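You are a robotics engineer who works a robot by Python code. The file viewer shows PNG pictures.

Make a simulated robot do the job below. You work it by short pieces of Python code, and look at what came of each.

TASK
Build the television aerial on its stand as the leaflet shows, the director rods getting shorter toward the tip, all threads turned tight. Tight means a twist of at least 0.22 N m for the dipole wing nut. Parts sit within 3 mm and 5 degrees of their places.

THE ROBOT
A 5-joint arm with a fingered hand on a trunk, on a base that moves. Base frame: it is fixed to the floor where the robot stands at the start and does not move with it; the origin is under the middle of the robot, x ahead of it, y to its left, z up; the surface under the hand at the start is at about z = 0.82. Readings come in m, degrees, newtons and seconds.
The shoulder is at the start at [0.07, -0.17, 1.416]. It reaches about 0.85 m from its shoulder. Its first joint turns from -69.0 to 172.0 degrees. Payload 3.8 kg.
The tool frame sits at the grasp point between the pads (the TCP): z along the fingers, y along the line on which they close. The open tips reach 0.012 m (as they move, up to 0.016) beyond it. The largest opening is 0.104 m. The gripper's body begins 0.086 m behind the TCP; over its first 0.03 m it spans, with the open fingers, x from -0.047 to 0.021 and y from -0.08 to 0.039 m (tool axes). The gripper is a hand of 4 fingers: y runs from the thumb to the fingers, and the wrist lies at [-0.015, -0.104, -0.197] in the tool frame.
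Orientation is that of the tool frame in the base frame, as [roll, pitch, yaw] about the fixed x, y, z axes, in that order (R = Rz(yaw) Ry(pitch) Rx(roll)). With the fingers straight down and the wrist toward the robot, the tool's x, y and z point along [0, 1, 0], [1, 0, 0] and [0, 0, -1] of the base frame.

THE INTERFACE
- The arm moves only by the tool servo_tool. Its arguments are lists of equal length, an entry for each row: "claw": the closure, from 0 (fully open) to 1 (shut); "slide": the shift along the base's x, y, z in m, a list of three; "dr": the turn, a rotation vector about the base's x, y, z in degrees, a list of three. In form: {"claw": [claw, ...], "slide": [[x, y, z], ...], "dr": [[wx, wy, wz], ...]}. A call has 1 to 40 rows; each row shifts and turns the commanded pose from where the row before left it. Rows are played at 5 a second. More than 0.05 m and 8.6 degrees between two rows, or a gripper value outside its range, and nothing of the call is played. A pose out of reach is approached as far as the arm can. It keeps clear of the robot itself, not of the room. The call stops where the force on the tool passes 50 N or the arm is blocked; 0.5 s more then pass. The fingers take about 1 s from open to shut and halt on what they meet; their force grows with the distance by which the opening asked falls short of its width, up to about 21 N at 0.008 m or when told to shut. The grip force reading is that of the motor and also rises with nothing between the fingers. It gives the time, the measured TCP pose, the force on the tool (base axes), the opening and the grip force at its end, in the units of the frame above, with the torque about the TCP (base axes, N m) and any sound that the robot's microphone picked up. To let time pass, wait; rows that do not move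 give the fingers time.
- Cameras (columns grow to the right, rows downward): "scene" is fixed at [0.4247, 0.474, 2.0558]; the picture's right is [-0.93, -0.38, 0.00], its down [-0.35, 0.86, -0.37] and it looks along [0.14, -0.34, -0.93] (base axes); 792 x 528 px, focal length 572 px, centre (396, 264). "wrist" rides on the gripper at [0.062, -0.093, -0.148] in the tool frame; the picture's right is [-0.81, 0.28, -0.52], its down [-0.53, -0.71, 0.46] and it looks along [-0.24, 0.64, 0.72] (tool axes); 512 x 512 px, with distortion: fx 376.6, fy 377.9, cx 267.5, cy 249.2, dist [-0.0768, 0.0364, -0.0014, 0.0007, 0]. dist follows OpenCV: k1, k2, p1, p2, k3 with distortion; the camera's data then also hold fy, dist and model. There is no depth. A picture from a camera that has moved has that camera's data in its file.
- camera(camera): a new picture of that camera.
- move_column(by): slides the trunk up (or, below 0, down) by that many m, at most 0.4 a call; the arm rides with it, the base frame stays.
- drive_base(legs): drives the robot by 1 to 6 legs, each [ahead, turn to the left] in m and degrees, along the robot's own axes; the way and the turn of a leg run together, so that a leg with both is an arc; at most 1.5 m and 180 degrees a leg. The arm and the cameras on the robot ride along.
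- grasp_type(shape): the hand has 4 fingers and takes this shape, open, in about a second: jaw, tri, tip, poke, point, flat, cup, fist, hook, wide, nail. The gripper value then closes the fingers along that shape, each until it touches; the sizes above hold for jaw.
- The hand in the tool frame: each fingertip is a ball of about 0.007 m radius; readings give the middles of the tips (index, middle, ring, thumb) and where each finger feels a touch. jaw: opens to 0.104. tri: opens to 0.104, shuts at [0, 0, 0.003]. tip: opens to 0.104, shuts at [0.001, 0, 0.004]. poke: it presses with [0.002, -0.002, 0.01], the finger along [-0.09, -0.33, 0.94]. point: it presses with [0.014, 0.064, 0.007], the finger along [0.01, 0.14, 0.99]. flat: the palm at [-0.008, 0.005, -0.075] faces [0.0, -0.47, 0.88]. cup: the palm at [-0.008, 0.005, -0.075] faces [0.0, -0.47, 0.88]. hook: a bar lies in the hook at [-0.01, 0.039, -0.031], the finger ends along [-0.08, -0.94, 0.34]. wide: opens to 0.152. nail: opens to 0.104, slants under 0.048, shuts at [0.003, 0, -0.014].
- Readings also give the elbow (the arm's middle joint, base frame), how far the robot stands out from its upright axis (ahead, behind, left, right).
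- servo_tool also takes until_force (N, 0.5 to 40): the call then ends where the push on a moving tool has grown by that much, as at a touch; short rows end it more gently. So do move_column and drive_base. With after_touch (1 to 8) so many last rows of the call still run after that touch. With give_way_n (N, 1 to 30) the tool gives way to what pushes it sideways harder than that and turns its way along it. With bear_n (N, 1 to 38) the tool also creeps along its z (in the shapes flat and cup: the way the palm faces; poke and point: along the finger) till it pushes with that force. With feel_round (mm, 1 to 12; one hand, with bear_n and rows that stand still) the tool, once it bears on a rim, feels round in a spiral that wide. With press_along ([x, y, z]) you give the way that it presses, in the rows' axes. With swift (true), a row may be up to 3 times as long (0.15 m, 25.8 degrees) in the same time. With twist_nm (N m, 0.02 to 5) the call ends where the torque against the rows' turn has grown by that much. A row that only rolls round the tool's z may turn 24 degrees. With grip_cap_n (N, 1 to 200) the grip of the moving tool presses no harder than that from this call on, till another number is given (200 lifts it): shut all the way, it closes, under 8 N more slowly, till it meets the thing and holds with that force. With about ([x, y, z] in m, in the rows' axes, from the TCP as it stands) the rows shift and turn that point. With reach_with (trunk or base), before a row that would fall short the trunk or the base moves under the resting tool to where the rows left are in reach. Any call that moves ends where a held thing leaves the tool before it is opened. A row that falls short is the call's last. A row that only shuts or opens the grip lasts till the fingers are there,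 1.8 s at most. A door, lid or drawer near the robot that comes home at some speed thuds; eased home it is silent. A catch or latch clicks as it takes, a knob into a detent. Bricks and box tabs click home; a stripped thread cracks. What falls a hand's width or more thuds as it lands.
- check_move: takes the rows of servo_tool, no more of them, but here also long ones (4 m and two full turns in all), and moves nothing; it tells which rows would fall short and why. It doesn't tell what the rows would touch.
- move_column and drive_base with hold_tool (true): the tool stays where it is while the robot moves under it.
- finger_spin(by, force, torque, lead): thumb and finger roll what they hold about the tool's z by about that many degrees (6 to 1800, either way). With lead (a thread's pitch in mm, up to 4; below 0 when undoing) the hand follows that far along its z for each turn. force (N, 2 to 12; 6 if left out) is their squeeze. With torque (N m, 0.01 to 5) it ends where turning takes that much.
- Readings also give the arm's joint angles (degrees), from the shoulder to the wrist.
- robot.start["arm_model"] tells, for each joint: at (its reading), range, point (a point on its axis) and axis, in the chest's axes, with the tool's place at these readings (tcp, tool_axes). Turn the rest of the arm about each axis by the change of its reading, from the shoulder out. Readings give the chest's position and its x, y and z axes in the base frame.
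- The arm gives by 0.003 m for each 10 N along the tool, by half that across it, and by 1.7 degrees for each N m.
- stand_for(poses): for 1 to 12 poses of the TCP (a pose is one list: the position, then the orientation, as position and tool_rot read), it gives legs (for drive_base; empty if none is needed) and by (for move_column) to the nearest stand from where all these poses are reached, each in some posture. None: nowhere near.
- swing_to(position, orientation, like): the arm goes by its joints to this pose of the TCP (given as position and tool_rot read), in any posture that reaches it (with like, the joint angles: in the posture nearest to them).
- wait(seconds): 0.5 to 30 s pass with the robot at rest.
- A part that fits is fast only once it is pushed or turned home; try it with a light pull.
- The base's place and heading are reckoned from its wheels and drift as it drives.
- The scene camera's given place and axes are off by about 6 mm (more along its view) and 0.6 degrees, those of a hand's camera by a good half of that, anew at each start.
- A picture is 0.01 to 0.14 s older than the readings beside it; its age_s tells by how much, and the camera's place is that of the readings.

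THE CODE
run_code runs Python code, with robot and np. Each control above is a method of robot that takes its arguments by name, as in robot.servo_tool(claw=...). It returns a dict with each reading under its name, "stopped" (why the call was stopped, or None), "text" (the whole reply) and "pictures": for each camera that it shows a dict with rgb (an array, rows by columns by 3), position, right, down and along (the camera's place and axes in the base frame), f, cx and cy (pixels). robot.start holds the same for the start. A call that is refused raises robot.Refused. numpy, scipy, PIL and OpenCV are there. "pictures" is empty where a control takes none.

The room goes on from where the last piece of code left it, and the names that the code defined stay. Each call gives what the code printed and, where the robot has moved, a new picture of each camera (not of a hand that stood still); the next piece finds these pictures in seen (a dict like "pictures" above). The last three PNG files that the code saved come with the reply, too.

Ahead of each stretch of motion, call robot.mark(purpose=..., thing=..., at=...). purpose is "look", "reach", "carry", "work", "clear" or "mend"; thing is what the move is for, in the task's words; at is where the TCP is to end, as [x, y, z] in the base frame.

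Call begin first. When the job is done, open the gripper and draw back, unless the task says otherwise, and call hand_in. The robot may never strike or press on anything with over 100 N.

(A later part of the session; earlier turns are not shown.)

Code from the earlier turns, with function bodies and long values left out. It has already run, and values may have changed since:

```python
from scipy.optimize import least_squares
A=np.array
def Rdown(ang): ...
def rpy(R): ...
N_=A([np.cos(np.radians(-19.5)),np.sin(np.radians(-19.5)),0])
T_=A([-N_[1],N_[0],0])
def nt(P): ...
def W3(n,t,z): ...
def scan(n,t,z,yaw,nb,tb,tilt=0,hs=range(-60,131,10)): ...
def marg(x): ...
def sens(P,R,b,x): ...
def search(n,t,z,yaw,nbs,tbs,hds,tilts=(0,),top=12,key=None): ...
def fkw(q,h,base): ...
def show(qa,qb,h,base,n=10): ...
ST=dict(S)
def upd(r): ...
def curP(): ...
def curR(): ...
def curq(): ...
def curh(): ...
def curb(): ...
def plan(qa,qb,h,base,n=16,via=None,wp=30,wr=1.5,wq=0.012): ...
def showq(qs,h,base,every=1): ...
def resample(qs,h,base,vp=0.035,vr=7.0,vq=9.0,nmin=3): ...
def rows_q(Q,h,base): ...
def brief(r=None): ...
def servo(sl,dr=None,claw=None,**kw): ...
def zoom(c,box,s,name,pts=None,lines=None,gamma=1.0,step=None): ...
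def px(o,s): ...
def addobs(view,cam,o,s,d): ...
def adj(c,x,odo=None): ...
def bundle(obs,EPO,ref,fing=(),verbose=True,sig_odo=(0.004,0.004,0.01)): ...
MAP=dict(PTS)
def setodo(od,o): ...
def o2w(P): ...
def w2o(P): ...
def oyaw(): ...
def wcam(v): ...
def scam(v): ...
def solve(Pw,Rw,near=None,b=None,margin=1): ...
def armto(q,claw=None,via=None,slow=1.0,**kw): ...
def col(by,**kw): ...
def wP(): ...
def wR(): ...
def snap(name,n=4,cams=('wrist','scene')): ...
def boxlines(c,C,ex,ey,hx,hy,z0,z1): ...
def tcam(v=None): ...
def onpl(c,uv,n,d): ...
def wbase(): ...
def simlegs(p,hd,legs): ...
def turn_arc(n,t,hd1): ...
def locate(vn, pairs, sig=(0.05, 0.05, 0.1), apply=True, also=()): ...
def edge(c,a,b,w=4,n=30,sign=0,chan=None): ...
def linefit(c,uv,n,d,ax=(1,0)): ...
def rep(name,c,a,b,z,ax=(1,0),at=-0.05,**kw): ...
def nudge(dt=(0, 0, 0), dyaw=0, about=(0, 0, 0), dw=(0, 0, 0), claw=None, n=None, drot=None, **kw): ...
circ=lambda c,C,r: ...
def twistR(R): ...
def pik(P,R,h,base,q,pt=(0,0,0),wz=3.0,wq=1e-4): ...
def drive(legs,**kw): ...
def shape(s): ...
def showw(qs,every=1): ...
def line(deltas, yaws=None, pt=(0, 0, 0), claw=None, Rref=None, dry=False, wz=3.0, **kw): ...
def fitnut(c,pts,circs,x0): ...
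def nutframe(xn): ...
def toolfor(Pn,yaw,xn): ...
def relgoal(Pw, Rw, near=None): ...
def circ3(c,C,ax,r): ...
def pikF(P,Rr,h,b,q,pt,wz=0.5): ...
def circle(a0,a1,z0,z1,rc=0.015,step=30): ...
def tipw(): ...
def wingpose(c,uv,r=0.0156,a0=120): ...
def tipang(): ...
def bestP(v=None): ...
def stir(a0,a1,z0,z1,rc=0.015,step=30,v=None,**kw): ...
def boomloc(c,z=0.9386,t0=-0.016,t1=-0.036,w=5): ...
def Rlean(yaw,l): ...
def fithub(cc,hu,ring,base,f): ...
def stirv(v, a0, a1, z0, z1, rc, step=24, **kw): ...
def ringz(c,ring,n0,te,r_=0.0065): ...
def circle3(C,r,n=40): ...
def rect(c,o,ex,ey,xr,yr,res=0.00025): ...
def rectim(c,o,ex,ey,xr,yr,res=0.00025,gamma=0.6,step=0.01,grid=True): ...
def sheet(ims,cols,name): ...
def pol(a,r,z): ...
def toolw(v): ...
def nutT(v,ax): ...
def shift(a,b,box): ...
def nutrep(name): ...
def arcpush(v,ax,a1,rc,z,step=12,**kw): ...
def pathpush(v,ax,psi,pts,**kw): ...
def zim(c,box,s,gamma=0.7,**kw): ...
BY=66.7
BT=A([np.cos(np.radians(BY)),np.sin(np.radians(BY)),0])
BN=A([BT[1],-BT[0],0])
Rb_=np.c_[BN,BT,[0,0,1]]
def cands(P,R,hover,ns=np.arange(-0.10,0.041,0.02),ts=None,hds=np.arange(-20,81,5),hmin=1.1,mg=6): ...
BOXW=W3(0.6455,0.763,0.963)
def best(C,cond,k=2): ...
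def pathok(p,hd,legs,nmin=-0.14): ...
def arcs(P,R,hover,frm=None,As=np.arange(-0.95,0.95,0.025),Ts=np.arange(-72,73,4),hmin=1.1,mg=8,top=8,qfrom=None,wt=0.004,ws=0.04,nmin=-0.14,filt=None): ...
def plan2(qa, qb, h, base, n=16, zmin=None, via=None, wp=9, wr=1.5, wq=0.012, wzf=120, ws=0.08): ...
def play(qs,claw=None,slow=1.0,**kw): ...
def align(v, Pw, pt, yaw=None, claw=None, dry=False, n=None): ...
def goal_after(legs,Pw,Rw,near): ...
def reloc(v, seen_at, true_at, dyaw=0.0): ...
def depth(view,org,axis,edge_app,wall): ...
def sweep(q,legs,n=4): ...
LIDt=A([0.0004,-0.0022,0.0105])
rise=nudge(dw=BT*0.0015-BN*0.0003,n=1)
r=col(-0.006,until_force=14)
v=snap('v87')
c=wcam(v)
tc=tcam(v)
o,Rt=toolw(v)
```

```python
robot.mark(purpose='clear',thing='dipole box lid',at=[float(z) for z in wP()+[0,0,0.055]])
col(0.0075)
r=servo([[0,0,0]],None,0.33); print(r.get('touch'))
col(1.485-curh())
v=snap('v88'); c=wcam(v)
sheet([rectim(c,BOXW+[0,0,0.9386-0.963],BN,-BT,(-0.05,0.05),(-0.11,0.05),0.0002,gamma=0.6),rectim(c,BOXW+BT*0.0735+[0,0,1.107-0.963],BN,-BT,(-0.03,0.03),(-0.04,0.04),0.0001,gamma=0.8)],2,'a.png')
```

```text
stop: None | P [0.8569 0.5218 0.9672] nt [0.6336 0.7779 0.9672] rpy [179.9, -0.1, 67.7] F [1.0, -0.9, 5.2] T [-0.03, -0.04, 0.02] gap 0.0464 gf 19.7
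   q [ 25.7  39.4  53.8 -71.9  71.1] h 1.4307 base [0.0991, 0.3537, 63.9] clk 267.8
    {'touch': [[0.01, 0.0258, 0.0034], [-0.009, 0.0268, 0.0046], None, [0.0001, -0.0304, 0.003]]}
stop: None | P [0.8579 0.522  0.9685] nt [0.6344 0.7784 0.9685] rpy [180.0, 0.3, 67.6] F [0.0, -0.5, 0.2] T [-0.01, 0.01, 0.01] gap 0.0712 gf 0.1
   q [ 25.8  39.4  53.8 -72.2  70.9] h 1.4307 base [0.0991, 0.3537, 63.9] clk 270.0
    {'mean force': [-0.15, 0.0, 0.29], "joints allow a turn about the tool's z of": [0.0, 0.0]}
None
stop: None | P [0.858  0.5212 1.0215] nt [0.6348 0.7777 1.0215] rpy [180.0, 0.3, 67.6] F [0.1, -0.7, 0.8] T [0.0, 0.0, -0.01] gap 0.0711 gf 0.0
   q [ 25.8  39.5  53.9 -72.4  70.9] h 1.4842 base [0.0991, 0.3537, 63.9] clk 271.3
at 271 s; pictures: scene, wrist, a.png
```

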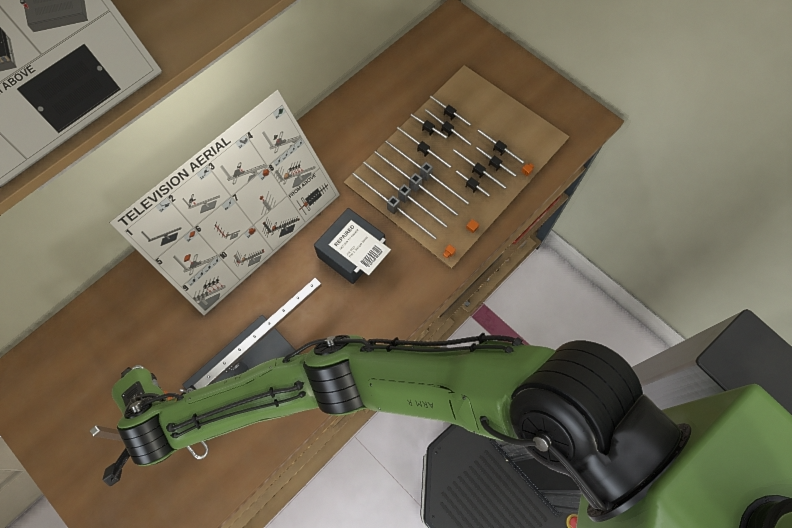

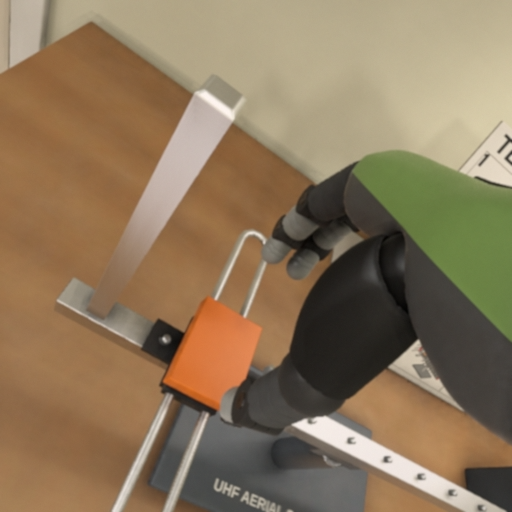

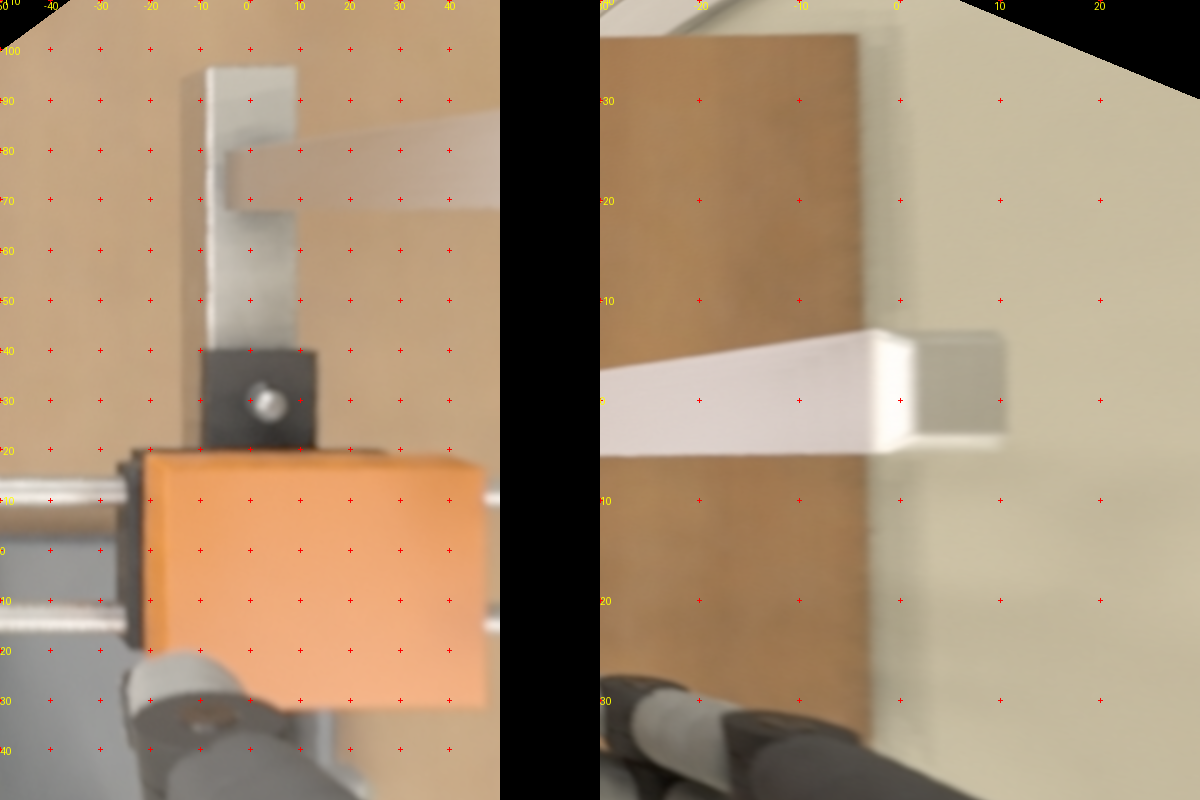

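```python
POST=BOXW+BT*0.0725; POST[2]=1.1095; print(nt(POST))
SX=0.036
Ppost=POST+BN*SX+[0,0,0.024]
Cpost=cands(Ppost,Rdown(BY),0.012,ns=np.arange(-0.04,0.046,0.02),ts=np.arange(0.25,0.7,0.02),hds=np.arange(30,81,5),hmin=1.3)
best(Cpost,lambda C:C[:,5]>36,k=3)
for t in (0.1206,0.0015):
    C=cands(W3(0.652+SX,t,0.853),Rdown(70.5),0.10,ns=np.arange(-0.04,0.046,0.02),ts=np.arange(-0.11,0.2,0.03),hds=np.arange(30,81,5),hmin=1.15)
    best(C,lambda C:C[:,5]>36,k=2)
```

```text
[0.6503 0.8353 1.1095]
[0.04, 0.69, 30.0, -42.11, 126.78, 87.93, 28.77, 99.16, 1.37, 3.8, 20.22] 5
[0.04, 0.67, 30.0, -39.55, 130.62, 87.15, 31.15, 103.49, 1.34, 4.63, 16.38] 5
[0.02, 0.69, 30.0, -41.14, 128.29, 82.37, 34.92, 100.85, 1.34, 4.68, 18.71] 5
[0.04, 0.69, 35.0, -47.4, 117.37, 86.87, 24.01, 92.74, 1.44, 2.88, 18.6] 16
[0.04, 0.67, 35.0, -45.94, 120.66, 87.08, 24.51, 96.27, 1.42, 3.12, 20.06] 16
[0.02, 0.69, 35.0, -46.83, 118.67, 82.09, 29.05, 94.14, 1.42, 3.19, 19.17] 16
[0.04, 0.65, 40.0, -48.54, 114.97, 85.41, 21.96, 94.14, 1.45, 2.82, 17.46] 27
[0.02, 0.67, 40.0, -49.19, 113.04, 80.48, 26.63, 92.11, 1.45, 2.88, 16.81] 27
[0.0, 0.69, 40.0, -49.69, 111.54, 75.18, 31.73, 90.54, 1.45, 3.0, 16.31] 27
[0.04, 0.61, 45.0, -49.51, 112.74, 83.32, 20.65, 95.74, 1.46, 2.81, 16.49] 34
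[0.02, 0.63, 45.0, -50.07, 110.66, 78.59, 25.18, 93.6, 1.47, 2.87, 15.93] 34
[0.0, 0.65, 45.0, -50.5, 109.01, 73.5, 30.13, 91.89, 1.46, 2.98, 15.5] 34
[0.04, 0.55, 50.0, -49.71, 113.94, 80.13, 20.8, 100.87, 1.45, 3.01, 16.29] 32
[0.02, 0.57, 50.0, -50.2, 111.57, 75.79, 24.94, 98.46, 1.46, 3.08, 15.8] 32
[-0.02, 0.63, 50.0, -51.43, 105.3, 65.8, 34.55, 92.08, 1.47, 3.19, 14.57] 32
[0.04, 0.51, 55.0, -50.74, 111.97, 76.46, 21.11, 102.76, 1.46, 3.08, 15.26] 31
[0.02, 0.53, 55.0, -51.08, 109.54, 72.31, 25.14, 100.32, 1.46, 3.16, 14.92] 31
[0.04, 0.49, 55.0, -50.25, 115.28, 75.34, 22.43, 106.1, 1.44, 3.28, 15.75] 31
[0.04, 0.47, 60.0, -51.72, 110.12, 72.08, 22.23, 104.82, 1.46, 3.2, 14.28] 31
[0.02, 0.49, 60.0, -51.91, 107.67, 68.09, 26.15, 102.37, 1.46, 3.3, 14.09] 31
[0.04, 0.45, 60.0, -51.45, 113.4, 70.63, 23.77, 108.11, 1.44, 3.42, 14.55] 31
[0.04, 0.43, 65.0, -52.68, 108.42, 66.89, 24.2, 107.07, 1.46, 3.4, 13.32] 29
[0.02, 0.45, 65.0, -52.72, 105.97, 63.03, 28.05, 104.63, 1.46, 3.53, 13.28] 29
[0.04, 0.41, 65.0, -52.61, 111.66, 65.05, 26.07, 110.32, 1.44, 3.67, 13.39] 29
[0.04, 0.39, 70.0, -53.65, 106.88, 60.76, 27.19, 109.54, 1.46, 3.73, 12.35] 24
[0.02, 0.41, 70.0, -53.56, 104.49, 56.98, 30.98, 107.15, 1.46, 3.92, 12.44] 24
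[0.04, 0.37, 70.0, -53.78, 110.12, 58.4, 29.5, 112.78, 1.43, 4.11, 12.22] 24
[0.04, 0.37, 75.0, -54.39, 102.38, 55.81, 29.11, 109.09, 1.47, 3.87, 11.61] 17
[0.02, 0.39, 75.0, -54.19, 100.13, 51.85, 33.1, 106.83, 1.47, 4.11, 11.81] 17
[0.04, 0.35, 75.0, -54.69, 105.6, 53.39, 31.45, 112.32, 1.44, 4.32, 11.31] 17
[0.04, 0.33, 80.0, -55.37, 101.41, 47.55, 34.35, 112.22, 1.45, 4.7, 10.63] 7
[0.0, 0.39, 80.0, -54.38, 94.44, 40.94, 41.09, 105.19, 1.46, 5.05, 11.62] 7
[0.02, 0.35, 80.0, -55.07, 99.3, 43.46, 38.49, 110.1, 1.44, 5.18, 10.93] 7

[0.04, 0.16, 30.0, -54.64, 102.83, 75.46, 38.19, 69.67, 1.24, 2.06, 11.36] 17
[0.04, 0.19, 30.0, -55.88, 100.03, 72.1, 41.3, 66.62, 1.25, 2.16, 10.12] 17
[0.04, 0.13, 35.0, -55.27, 98.53, 74.99, 35.72, 69.45, 1.26, 1.98, 10.73] 29
[0.04, 0.16, 35.0, -56.35, 95.66, 71.77, 38.8, 66.38, 1.27, 2.09, 9.65] 29
[0.04, 0.1, 40.0, -55.6, 94.39, 74.05, 33.81, 69.42, 1.27, 1.94, 10.4] 39
[0.04, 0.13, 40.0, -56.54, 91.45, 70.96, 36.84, 66.33, 1.28, 2.03, 9.46] 39
[0.04, 0.07, 45.0, -55.68, 90.39, 72.64, 32.4, 69.56, 1.29, 1.93, 10.32] 48
[0.04, 0.1, 45.0, -56.48, 87.39, 69.67, 35.38, 66.45, 1.3, 2.0, 9.52] 48
[0.04, 0.04, 50.0, -55.53, 86.56, 70.74, 31.46, 69.86, 1.3, 1.94, 10.47] 52
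[0.04, 0.07, 50.0, -56.2, 83.49, 67.88, 34.38, 66.73, 1.31, 1.97, 9.8] 52
[0.04, 0.04, 55.0, -55.7, 79.77, 65.57, 33.85, 67.15, 1.33, 1.95, 10.3] 52
[0.04, 0.01, 55.0, -55.18, 82.88, 68.35, 31.0, 70.31, 1.32, 1.97, 10.82] 52
[0.04, 0.01, 60.0, -55.02, 76.22, 62.71, 33.79, 67.73, 1.34, 1.94, 10.98] 45
[0.04, -0.02, 60.0, -54.65, 79.39, 65.42, 31.0, 70.91, 1.33, 2.0, 11.35] 45
[0.04, -0.02, 65.0, -54.15, 72.88, 59.27, 34.21, 68.47, 1.35, 1.94, 11.85] 37
[0.04, -0.05, 65.0, -53.95, 76.08, 61.93, 31.49, 71.67, 1.34, 2.04, 12.05] 37
[0.04, -0.05, 70.0, -53.12, 69.76, 55.2, 35.13, 69.38, 1.36, 1.97, 12.88] 27
[0.04, -0.02, 70.0, -53.14, 66.8, 52.15, 38.2, 66.41, 1.37, 2.05, 12.86] 27
[0.04, -0.08, 75.0, -51.94, 66.91, 50.48, 36.6, 70.49, 1.36, 2.04, 14.06] 13
[0.04, -0.05, 75.0, -51.77, 63.91, 47.37, 39.63, 67.49, 1.37, 2.08, 14.23] 13
[0.04, -0.11, 80.0, -50.64, 64.34, 45.03, 38.66, 71.83, 1.37, 2.13, 15.36] 5
[0.04, -0.08, 80.0, -50.26, 61.34, 41.86, 41.66, 68.81, 1.38, 2.14, 15.74] 5

[0.04, 0.04, 30.0, -54.6, 102.92, 75.56, 38.1, 69.77, 1.24, 2.06, 11.4] 33
[0.04, 0.07, 30.0, -55.84, 100.11, 72.21, 41.2, 66.71, 1.25, 2.15, 10.16] 33
[0.04, 0.01, 35.0, -55.23, 98.62, 75.08, 35.64, 69.55, 1.26, 1.99, 10.77] 44
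[0.04, 0.04, 35.0, -56.32, 95.74, 71.88, 38.7, 66.47, 1.27, 2.08, 9.68] 44
[0.04, -0.02, 40.0, -55.57, 94.48, 74.13, 33.72, 69.52, 1.27, 1.95, 10.43] 47
[0.04, 0.01, 40.0, -56.52, 91.53, 71.06, 36.75, 66.42, 1.28, 2.03, 9.48] 47
[0.04, -0.05, 45.0, -55.65, 90.49, 72.72, 32.31, 69.66, 1.29, 1.93, 10.35] 44
[0.04, -0.02, 45.0, -56.46, 87.47, 69.76, 35.28, 66.54, 1.3, 2.0, 9.54] 44
[0.04, -0.08, 50.0, -55.51, 86.65, 70.82, 31.38, 69.96, 1.3, 1.95, 10.49] 40
[0.04, -0.05, 50.0, -56.18, 83.58, 67.97, 34.29, 66.82, 1.31, 1.97, 9.82] 40
[0.04, -0.08, 55.0, -55.69, 79.86, 65.66, 33.76, 67.24, 1.33, 1.95, 10.31] 35
[0.04, -0.11, 55.0, -55.17, 82.98, 68.42, 30.92, 70.41, 1.31, 1.97, 10.83] 35
[0.04, -0.11, 60.0, -55.01, 76.31, 62.8, 33.7, 67.82, 1.34, 1.93, 10.99] 25
[0.04, -0.08, 60.0, -55.35, 73.42, 59.73, 36.86, 64.9, 1.35, 2.06, 10.65] 25
[0.04, -0.11, 65.0, -54.34, 70.03, 56.31, 37.22, 65.61, 1.36, 2.05, 11.66] 17
[0.02, -0.11, 65.0, -54.22, 71.89, 52.24, 41.26, 67.48, 1.34, 2.09, 11.78] 17
[0.04, -0.11, 70.0, -53.15, 64.18, 48.82, 41.53, 63.79, 1.37, 2.18, 12.85] 9
[0.02, -0.11, 70.0, -53.14, 66.13, 44.74, 45.61, 65.75, 1.35, 2.24, 12.86] 9
at 271 s; pictures: none, as the robot has not moved
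```

```python
def scurve(n,t,hd1,pre=()):
    p,hd=simlegs(*wbase(),list(pre)); g=W3(n,t,0); a0=(g-p)@A([np.cos(np.radians(hd)),np.sin(np.radians(hd)),0])/2
    s=least_squares(lambda x:(simlegs(p,hd,[[x[0],x[1]],[x[0],hd1-hd-x[1]]])[0]-g)[:2],[a0,0],x_scale=[0.1,10]).x
    return list(pre)+[[s[0],s[1]],[s[0],hd1-hd-s[1]]]
REF=[MAP[k] for k in ('r4','r3','r2','r1')]
Pr=REF[0]+N_*SX; Pr[2]=0.8535
for pre in ([],[[-0.08,0]]):
    legs=scurve(0.035,-0.06,70.5,pre); print(np.round(legs,3).tolist(),pathok(*wbase(),legs)); sweep(curq(),legs)
print(goal_after(legs,Pr,Rdown(70.5),[-53,70,55,35,70]))
```

```text
[[-0.214, 25.164], [-0.214, -17.939]] True
sweep [[0.649, 0.767, 1.024], [0.597, 0.784, 1.024], [0.543, 0.796, 1.024], [0.488, 0.801, 1.024], [0.433, 0.801, 1.024], [0.433, 0.801, 1.024], [0.497, 0.713, 1.024], [0.554, 0.621, 1.024], [0.604, 0.525, 1.024], [0.646, 0.426, 1.024]]
[[-0.08, 0.0], [-0.176, 31.711], [-0.176, -24.486]] True
sweep [[0.649, 0.767, 1.024], [0.646, 0.747, 1.024], [0.644, 0.727, 1.024], [0.641, 0.707, 1.024], [0.639, 0.687, 1.024], [0.639, 0.687, 1.024], [0.574, 0.732, 1.024], [0.504, 0.766, 1.024], [0.43, 0.791, 1.024], [0.353, 0.806, 1.024], [0.353, 0.806, 1.024], [0.441, 0.723, 1.024], [0.52, 0.631, 1.024], [0.588, 0.532, 1.024], [0.646, 0.426, 1.024]]
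[-53.0059  70.6352  54.3883  35.6271  70.6467   1.35  ]
at 271 s; pictures: none, as the robot has not moved
```

```python
def linen(t): return 0.038+(t-0.41)*np.tan(np.radians(70.5-BY))
legs=scurve(linen(-0.06),-0.06,BY); print(np.round(legs,3).tolist(),pathok(*wbase(),legs))
xg=goal_after(legs,Pr,Rdown(70.5),[-53,70,55,35,70]); print(xg); sweep(xg,legs)
qs=plan2(curq(),xg[:5],curh(),curb(),zmin=1.0); showw(qs,2)
```

```text
[[-0.212, 19.469], [-0.212, -16.044]] True
[-53.5586  77.844   53.3899  38.9642  74.8091   1.3099]
sweep [[0.673, 0.501, 1.028], [0.654, 0.507, 1.028], [0.635, 0.51, 1.028], [0.615, 0.512, 1.028], [0.596, 0.513, 1.028], [0.596, 0.513, 1.028], [0.629, 0.417, 1.028], [0.656, 0.32, 1.028], [0.675, 0.221, 1.028], [0.688, 0.121, 1.028]]
[ 26.  40.  54. -72.  71.] tcp [0.649 0.767 1.024] yaw -23 lean 0 knuckle [0.699 0.764 1.064] cam [0.56  0.835 1.171]
[ 12.  42.  65. -66.  74.] tcp [0.65  0.734 1.005] yaw -16 lean 6 knuckle [0.696 0.736 1.05 ] cam [0.538 0.787 1.142]
[ -3.  47.  74. -56.  79.] tcp [0.653 0.7   1.   ] yaw -5 lean 12 knuckle [0.693 0.709 1.05 ] cam [0.52  0.728 1.126]
[-18.  55.  80. -41.  84.] tcp [0.654 0.663 1.   ] yaw 8 lean 15 knuckle [0.689 0.679 1.051] cam [0.513 0.658 1.12 ]
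[-33.  65.  80. -24.  90.] tcp [0.656 0.628 1.004] yaw 22 lean 13 knuckle [0.686 0.655 1.054] cam [0.521 0.594 1.126]
[-43.  73.  76.  -7.  92.] tcp [0.66  0.598 1.008] yaw 35 lean 8 knuckle [0.685 0.635 1.054] cam [0.541 0.545 1.141]
[-49.  78.  69.   9.  90.] tcp [0.665 0.567 1.012] yaw 46 lean 3 knuckle [0.684 0.612 1.054] cam [0.565 0.504 1.155]
[-52.  79.  61.  24.  84.] tcp [0.67  0.535 1.019] yaw 57 lean 0 knuckle [0.681 0.584 1.059] cam [0.586 0.46  1.166]
[-54.  78.  53.  39.  75.] tcp [0.673 0.501 1.028] yaw 67 lean 0 knuckle [0.676 0.551 1.068] cam [0.605 0.412 1.176]
at 271 s; pictures: none, as the robot has not moved
```

```python
robot.mark(purpose='reach',thing='reflector rod',at=[float(z) for z in Pr])
play(qs,claw=0.78)
drive(legs)
col(0.905-wP()[2])
v=snap('v89'); c=wcam(v); print(ST['fingertips'])
sheet([rectim(c,A([REF[0][0],REF[0][1],z]),N_,-T_,(-0.14,0.14),(-0.035,0.06),0.0002,gamma=0.7) for z in (0.8695,0.8495)],1,'a.png')
```

```text
stop: None | P [0.7942 0.2639 1.0273] nt [0.6606 0.5139 1.0273] rpy [-179.9, 0.3, 157.6] F [0.6, -1.0, -0.2] T [0.02, 0.0, 0.0] gap 0.0234 gf 0.0
   q [-53.5  77.8  53.9  38.1  74.7] h 1.4858 base [0.0991, 0.3537, 63.9] clk 275.2
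    {"joints allow a turn about the tool's z of": [0.0, 0.0]}
stop: None | P [ 0.6881 -0.1095  1.0292] nt [0.6852 0.1265 1.0292] rpy [180.0, 0.2, 161.3] F [-1.0, 0.8, 0.6] T [0.0, -0.01, 0.0] gap 0.0238 gf 0.1
   q [-53.6  77.9  53.9  38.1  74.8] h 1.4868 base [-0.0154, -0.0632, 67.5] clk 278.6
   base by wheels [ 0.0116 -0.0714] hd 67.0 | by command [ 0.0072 -0.0609] hd 66.7
stop: None | P [ 0.6881 -0.106   0.9042] nt [0.684  0.1298 0.9042] rpy [-179.8, 0.3, 161.3] F [0.2, -0.8, -0.3] T [-0.04, 0.01, -0.02] gap 0.0238 gf 0.0
   q [-53.5  77.8  54.   37.9  74.7] h 1.3628 base [-0.0154, -0.0632, 67.5] clk 280.6
[[0.0084, 0.018, 0.0045], [-0.0085, 0.0178, 0.0043], [-0.025, -0.0072, -0.0551], [0.0009, -0.0191, 0.003]]
at 281 s; pictures: scene, wrist, a.png
```

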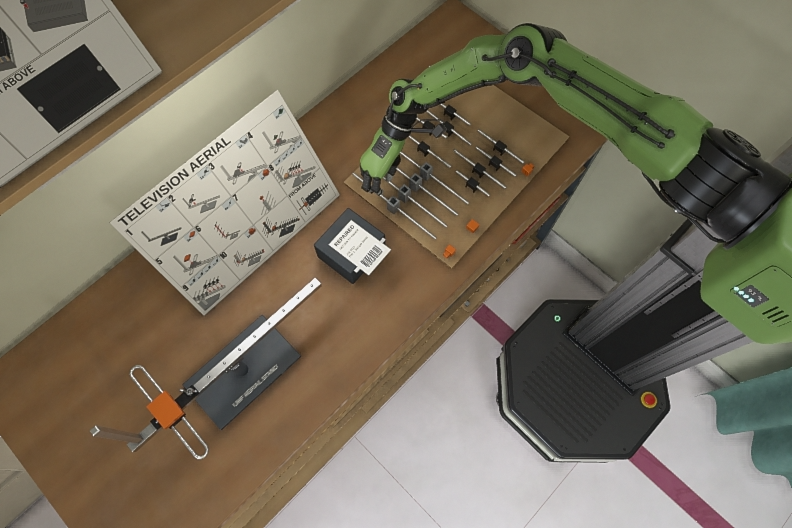

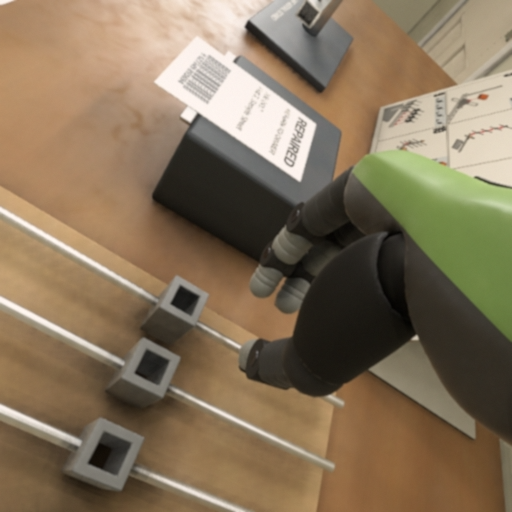

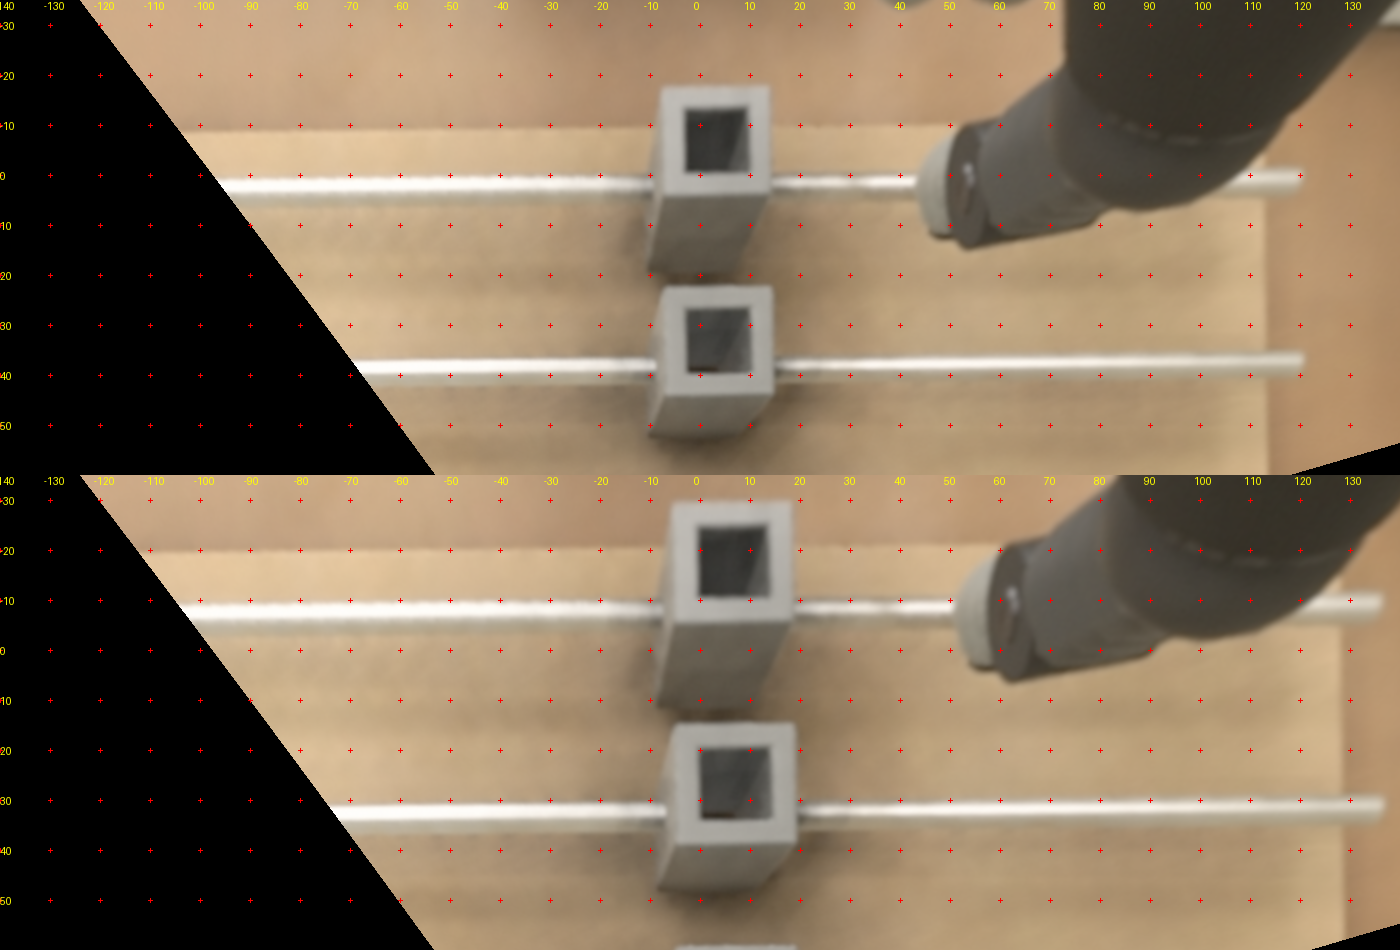

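```python
reloc(v,REF[0]+N_*0.0032+T_*0.0071,REF[0],0.45)
rodp=REF[0].copy(); rodp[2]=0.8495; SLt=A([SX,0,0.0037])
dz=align(v,rodp,SLt,70.5); print(dz)
col(dz,until_force=3)
v=snap('v90'); o,Rt=toolw(v); print(Rt.T@(rodp-o),ST['fingertips'])
def slv(v,z=0.0037):
    tc=tcam(v); return sheet([rectim(tc,[0,0,zz],[-1,0,0],[0,-1,0],(-0.14,0.03),(-0.03,0.03),0.000125,gamma=0.7) for zz in (z-0.02,z)],1,'a.png')
slv(v)
```

```text
base now [ 0.0024 -0.0606] 66.25
shift [-0.0012  0.0055  0.0523] dyaw 0.6
stop: None | P [ 0.6911 -0.1012  0.9075] nt [0.6852 0.1353 0.9075] rpy [-179.9, 0.3, 161.7] F [0.0, 0.0, -1.6] T [-0.01, 0.01, 0.02] gap 0.0238 gf 0.0
   q [-53.6  78.7  54.1  38.1  75.2] h 1.3628 base [-0.0154, -0.0632, 67.5] clk 281.4
    {"joints allow a turn about the tool's z of": [0.0, 0.0]}
-0.057510975129497655
stop: None | P [ 0.6922 -0.1015  0.8508] nt [0.6864 0.1354 0.8508] rpy [-179.9, 0.4, 161.7] F [-0.2, 0.1, 0.0] T [0.06, 0.02, 0.01] gap 0.0238 gf 0.0
   q [-53.6  78.7  54.   38.2  75.2] h 1.3042 base [-0.0154, -0.0632, 67.5] clk 285.4
[ 0.0353 -0.0004  0.0012] [[0.0084, 0.018, 0.0045], [-0.0085, 0.0178, 0.0043], [-0.025, -0.0072, -0.0551], [0.0009, -0.0191, 0.003]]
at 285 s; pictures: scene, wrist, a.png
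```

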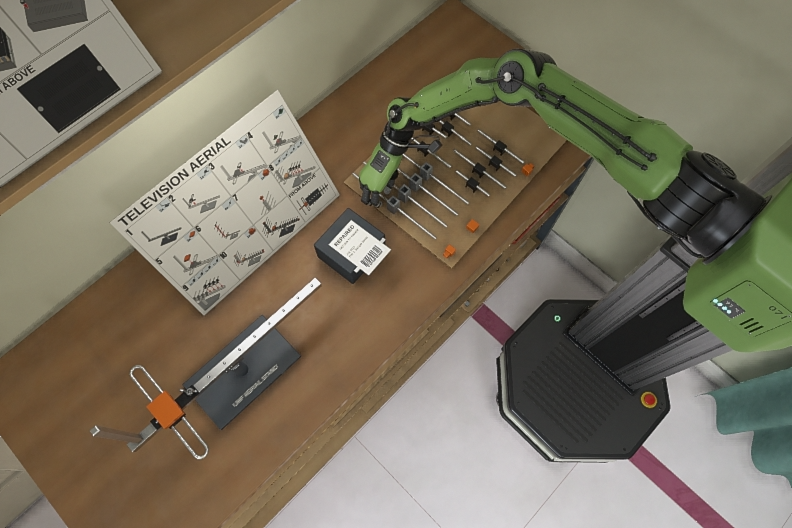

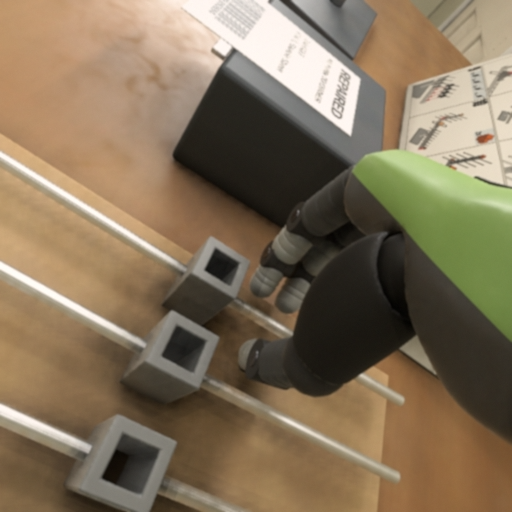

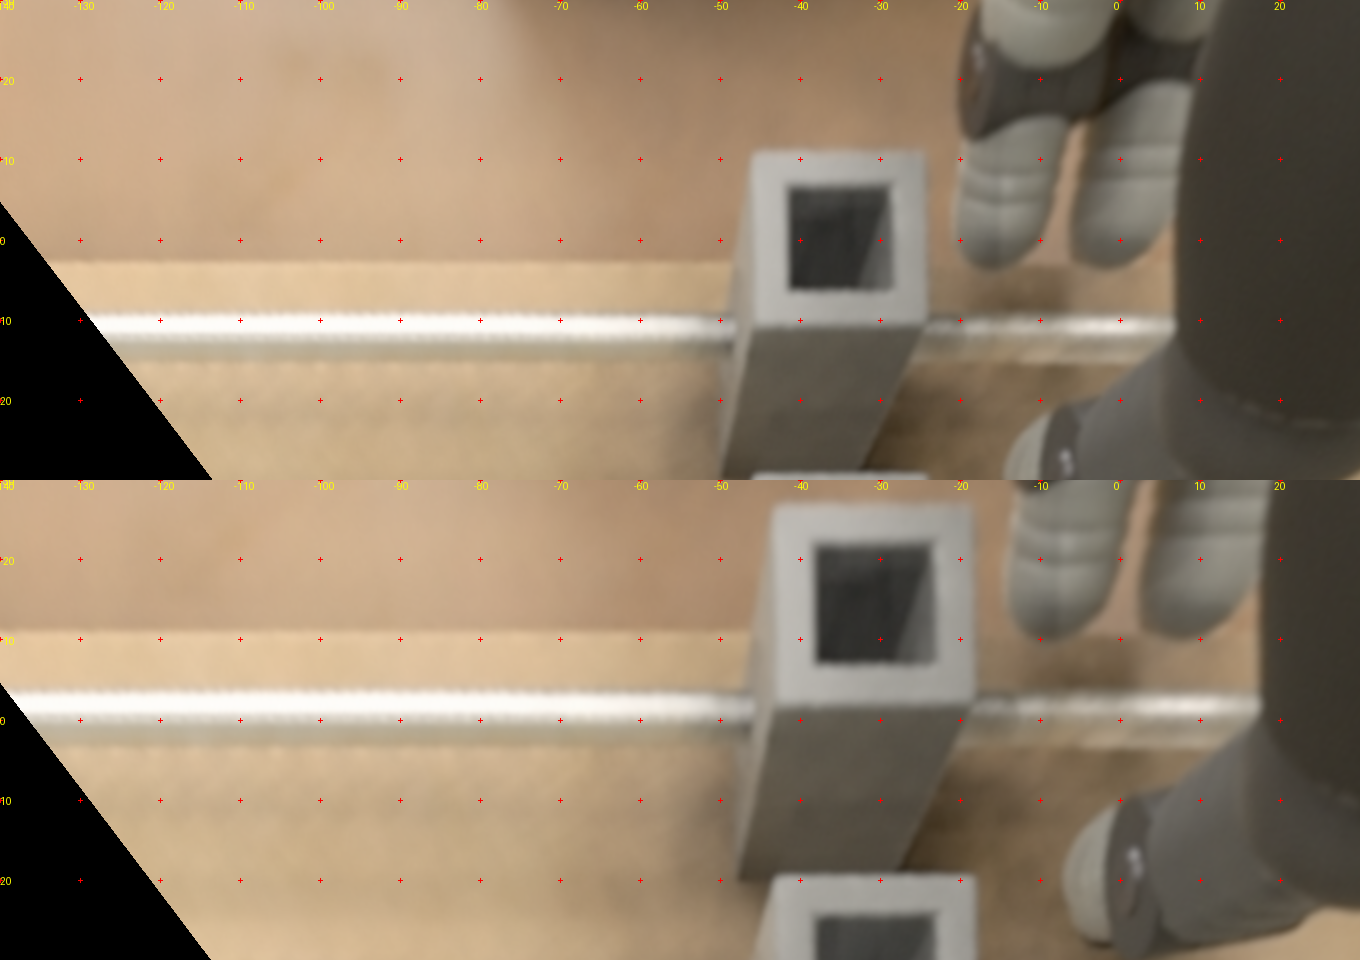

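```python
r=servo([[0,0,0]],None,1.0,grip_cap_n=14); print(r['fingertips'],r.get('touch'))
robot.mark(purpose='carry',thing='reflector rod',at=[float(z) for z in POST+BN*SX+[0,0,-0.147]])
r=col(0.04); print(r['fingertips'],r.get('touch'))
v=snap('v91'); slv(v)
```

```text
stop: None | P [ 0.692  -0.1015  0.8507] nt [0.6862 0.1353 0.8507] rpy [-179.8, 0.4, 161.6] F [0.6, 0.4, 0.0] T [-0.02, -0.02, 0.01] gap 0.0032 gf 14.3
   q [-53.5  78.6  54.   38.1  75.2] h 1.3042 base [-0.0154, -0.0632, 67.5] clk 286.8
    {'mean force': [0.03, -0.31, 0.11], 'touch': [[0.0088, 0.0022, 0.0025], [-0.0076, 0.0013, 0.0033], None, [-0.0002, -0.0045, 0.002]], "joints allow a turn about the tool's z of": [0.0, 0.0]}
[[0.0077, 0.0064, 0.0043], [-0.0075, 0.0064, 0.0042], [-0.0248, -0.0072, -0.0553], [-0.0007, -0.0111, 0.0033]] [[0.0088, 0.0022, 0.0025], [-0.0076, 0.0013, 0.0033], None, [-0.0002, -0.0045, 0.002]]
stop: None | P [ 0.6912 -0.1014  0.8906] nt [0.6854 0.1351 0.8906] rpy [-179.8, 0.3, 161.7] F [0.4, -0.1, -0.3] T [0.05, 0.01, -0.01] gap 0.0 gf 6.4
   q [-53.6  78.7  53.9  38.5  75.3] h 1.3449 base [-0.0154, -0.0632, 67.5] clk 287.9
[[0.0091, 0.0056, 0.0032], [-0.0092, 0.0026, 0.0032], [-0.0245, -0.006, -0.0652], [0.0008, -0.0045, 0.0017]] None
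at 288 s; pictures: scene, wrist, a.png
```

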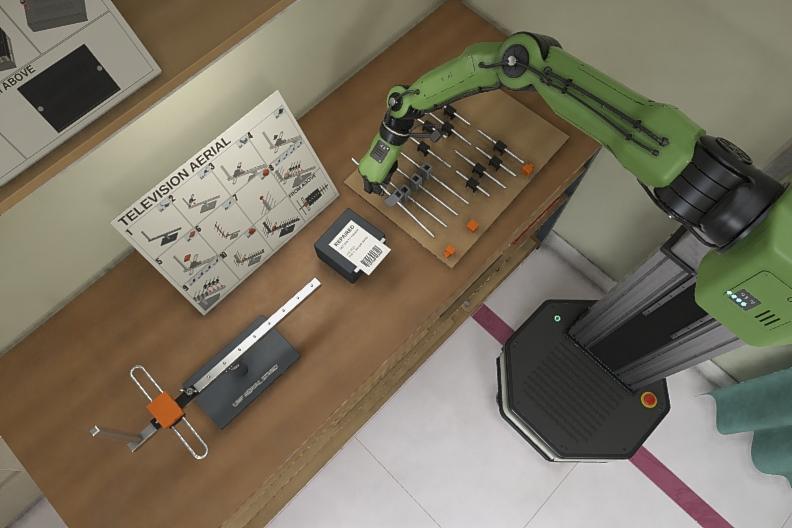

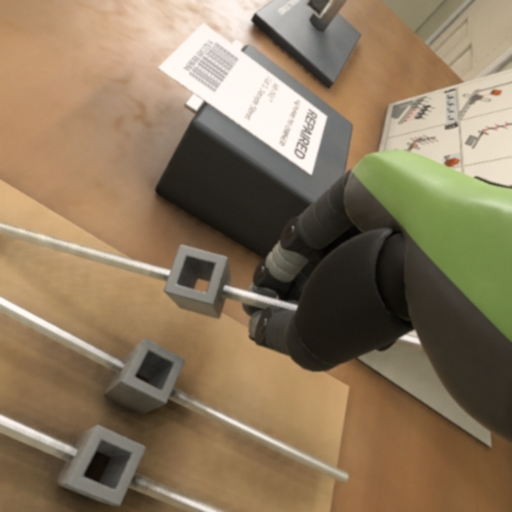

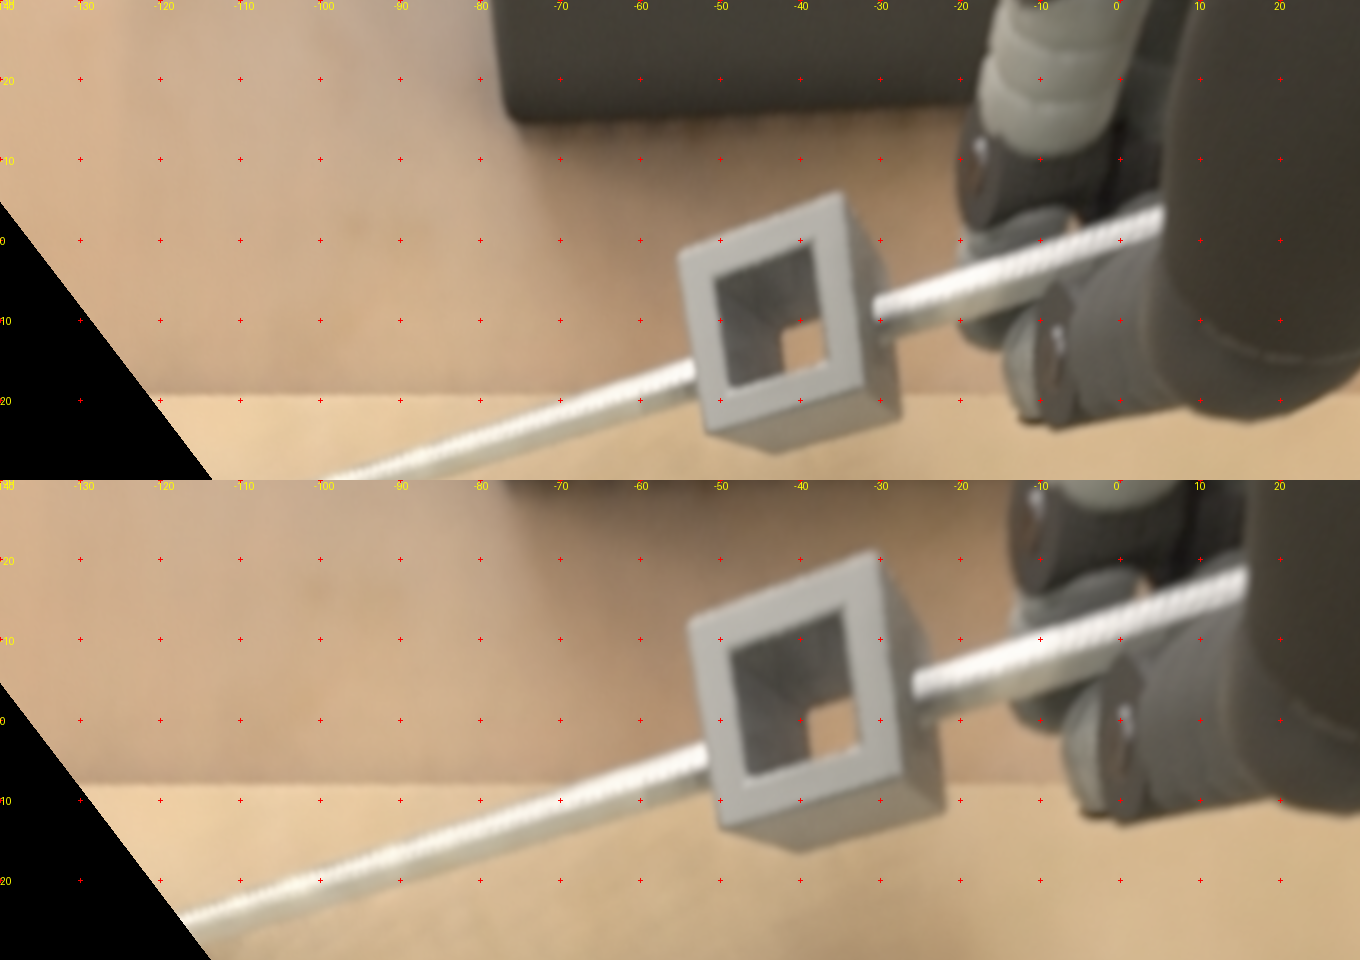

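```python
robot.mark(purpose='mend',thing='reflector rod',at=[float(z) for z in wP()-[0,0,0.048]])
r=col(-0.048,until_force=2.5); print(r['fingertips'],r.get('touch'),r.get('heard'))
v=snap('v92'); slv(v,-0.0045)
```

```text
stop: None | P [ 0.6911 -0.1024  0.8435] nt [0.6856 0.1342 0.8435] rpy [-179.8, 0.4, 161.7] F [-0.1, 0.9, -0.8] T [0.02, 0.0, -0.02] gap 0.0 gf 8.3
   q [-53.5  78.6  54.1  38.1  75.1] h 1.2979 base [-0.0154, -0.0632, 67.5] clk 291.7
[[0.0081, 0.0052, 0.0041], [-0.0087, 0.0018, 0.003], [-0.0245, -0.0037, -0.0664], [0.0005, -0.0029, 0.0022]] None None
at 292 s; pictures: scene, wrist, a.png
```

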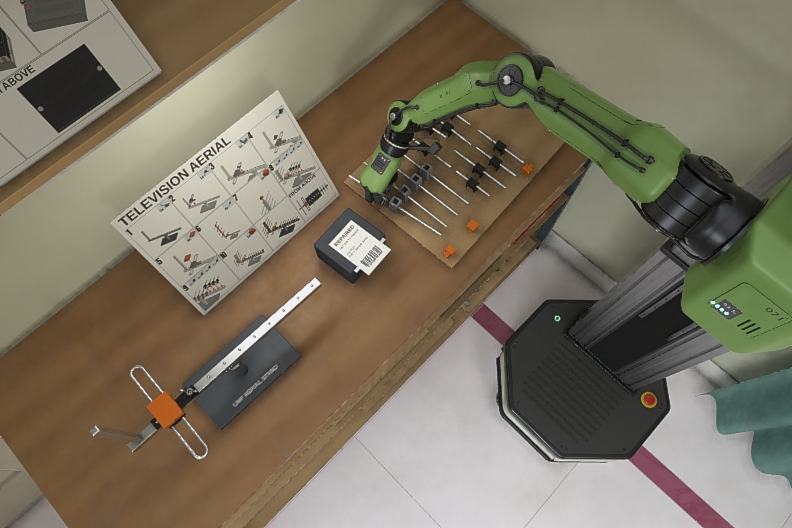

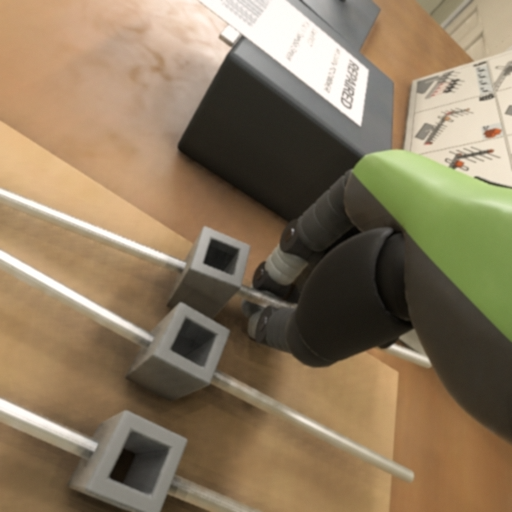

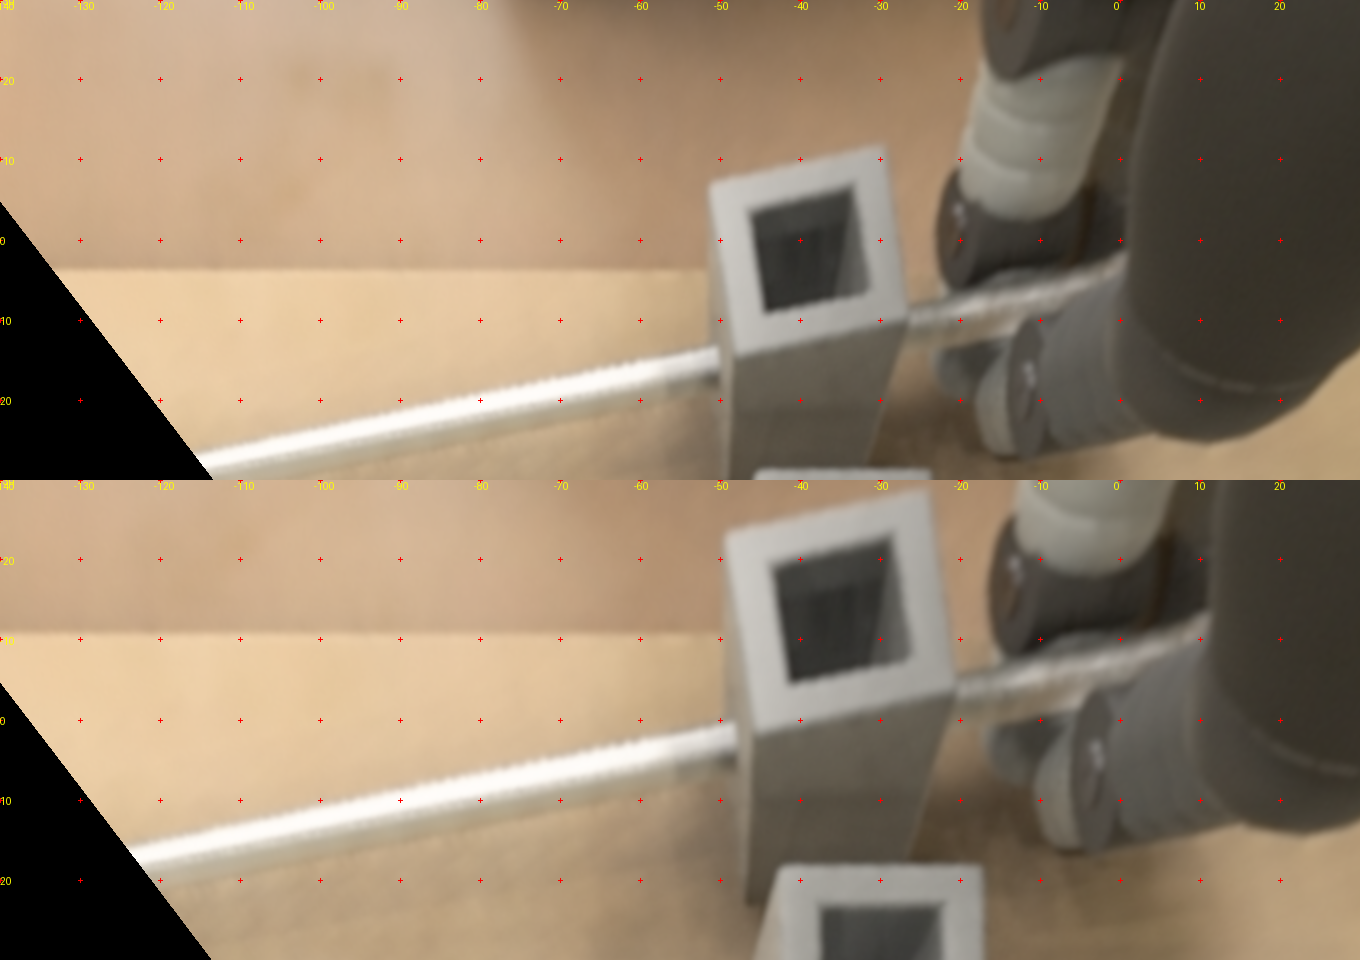

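```python
r=servo([[0,0,0]]*4,None,[0.95,0.9,0.84,0.78]); print(r['fingertips'],r.get('touch'),r.get('heard'))
v=snap('v93'); slv(v,-0.0045)
```

```text
stop: None | P [ 0.6911 -0.1023  0.8435] nt [0.6856 0.1343 0.8435] rpy [-179.8, 0.4, 161.7] F [-0.2, 0.1, 0.0] T [-0.01, 0.04, 0.04] gap 0.0231 gf 0.0
   q [-53.5  78.6  54.1  38.1  75.1] h 1.2979 base [-0.0154, -0.0632, 67.5] clk 293.6
    {'mean force': [-0.1, -0.07, 0.07], "joints allow a turn about the tool's z of": [0.0, 0.0]}
[[0.0087, 0.0176, 0.0038], [-0.0093, 0.0185, 0.0042], [-0.0257, -0.0074, -0.056], [0.0001, -0.0194, 0.0033]] None None
at 294 s; pictures: scene, wrist, a.png
```

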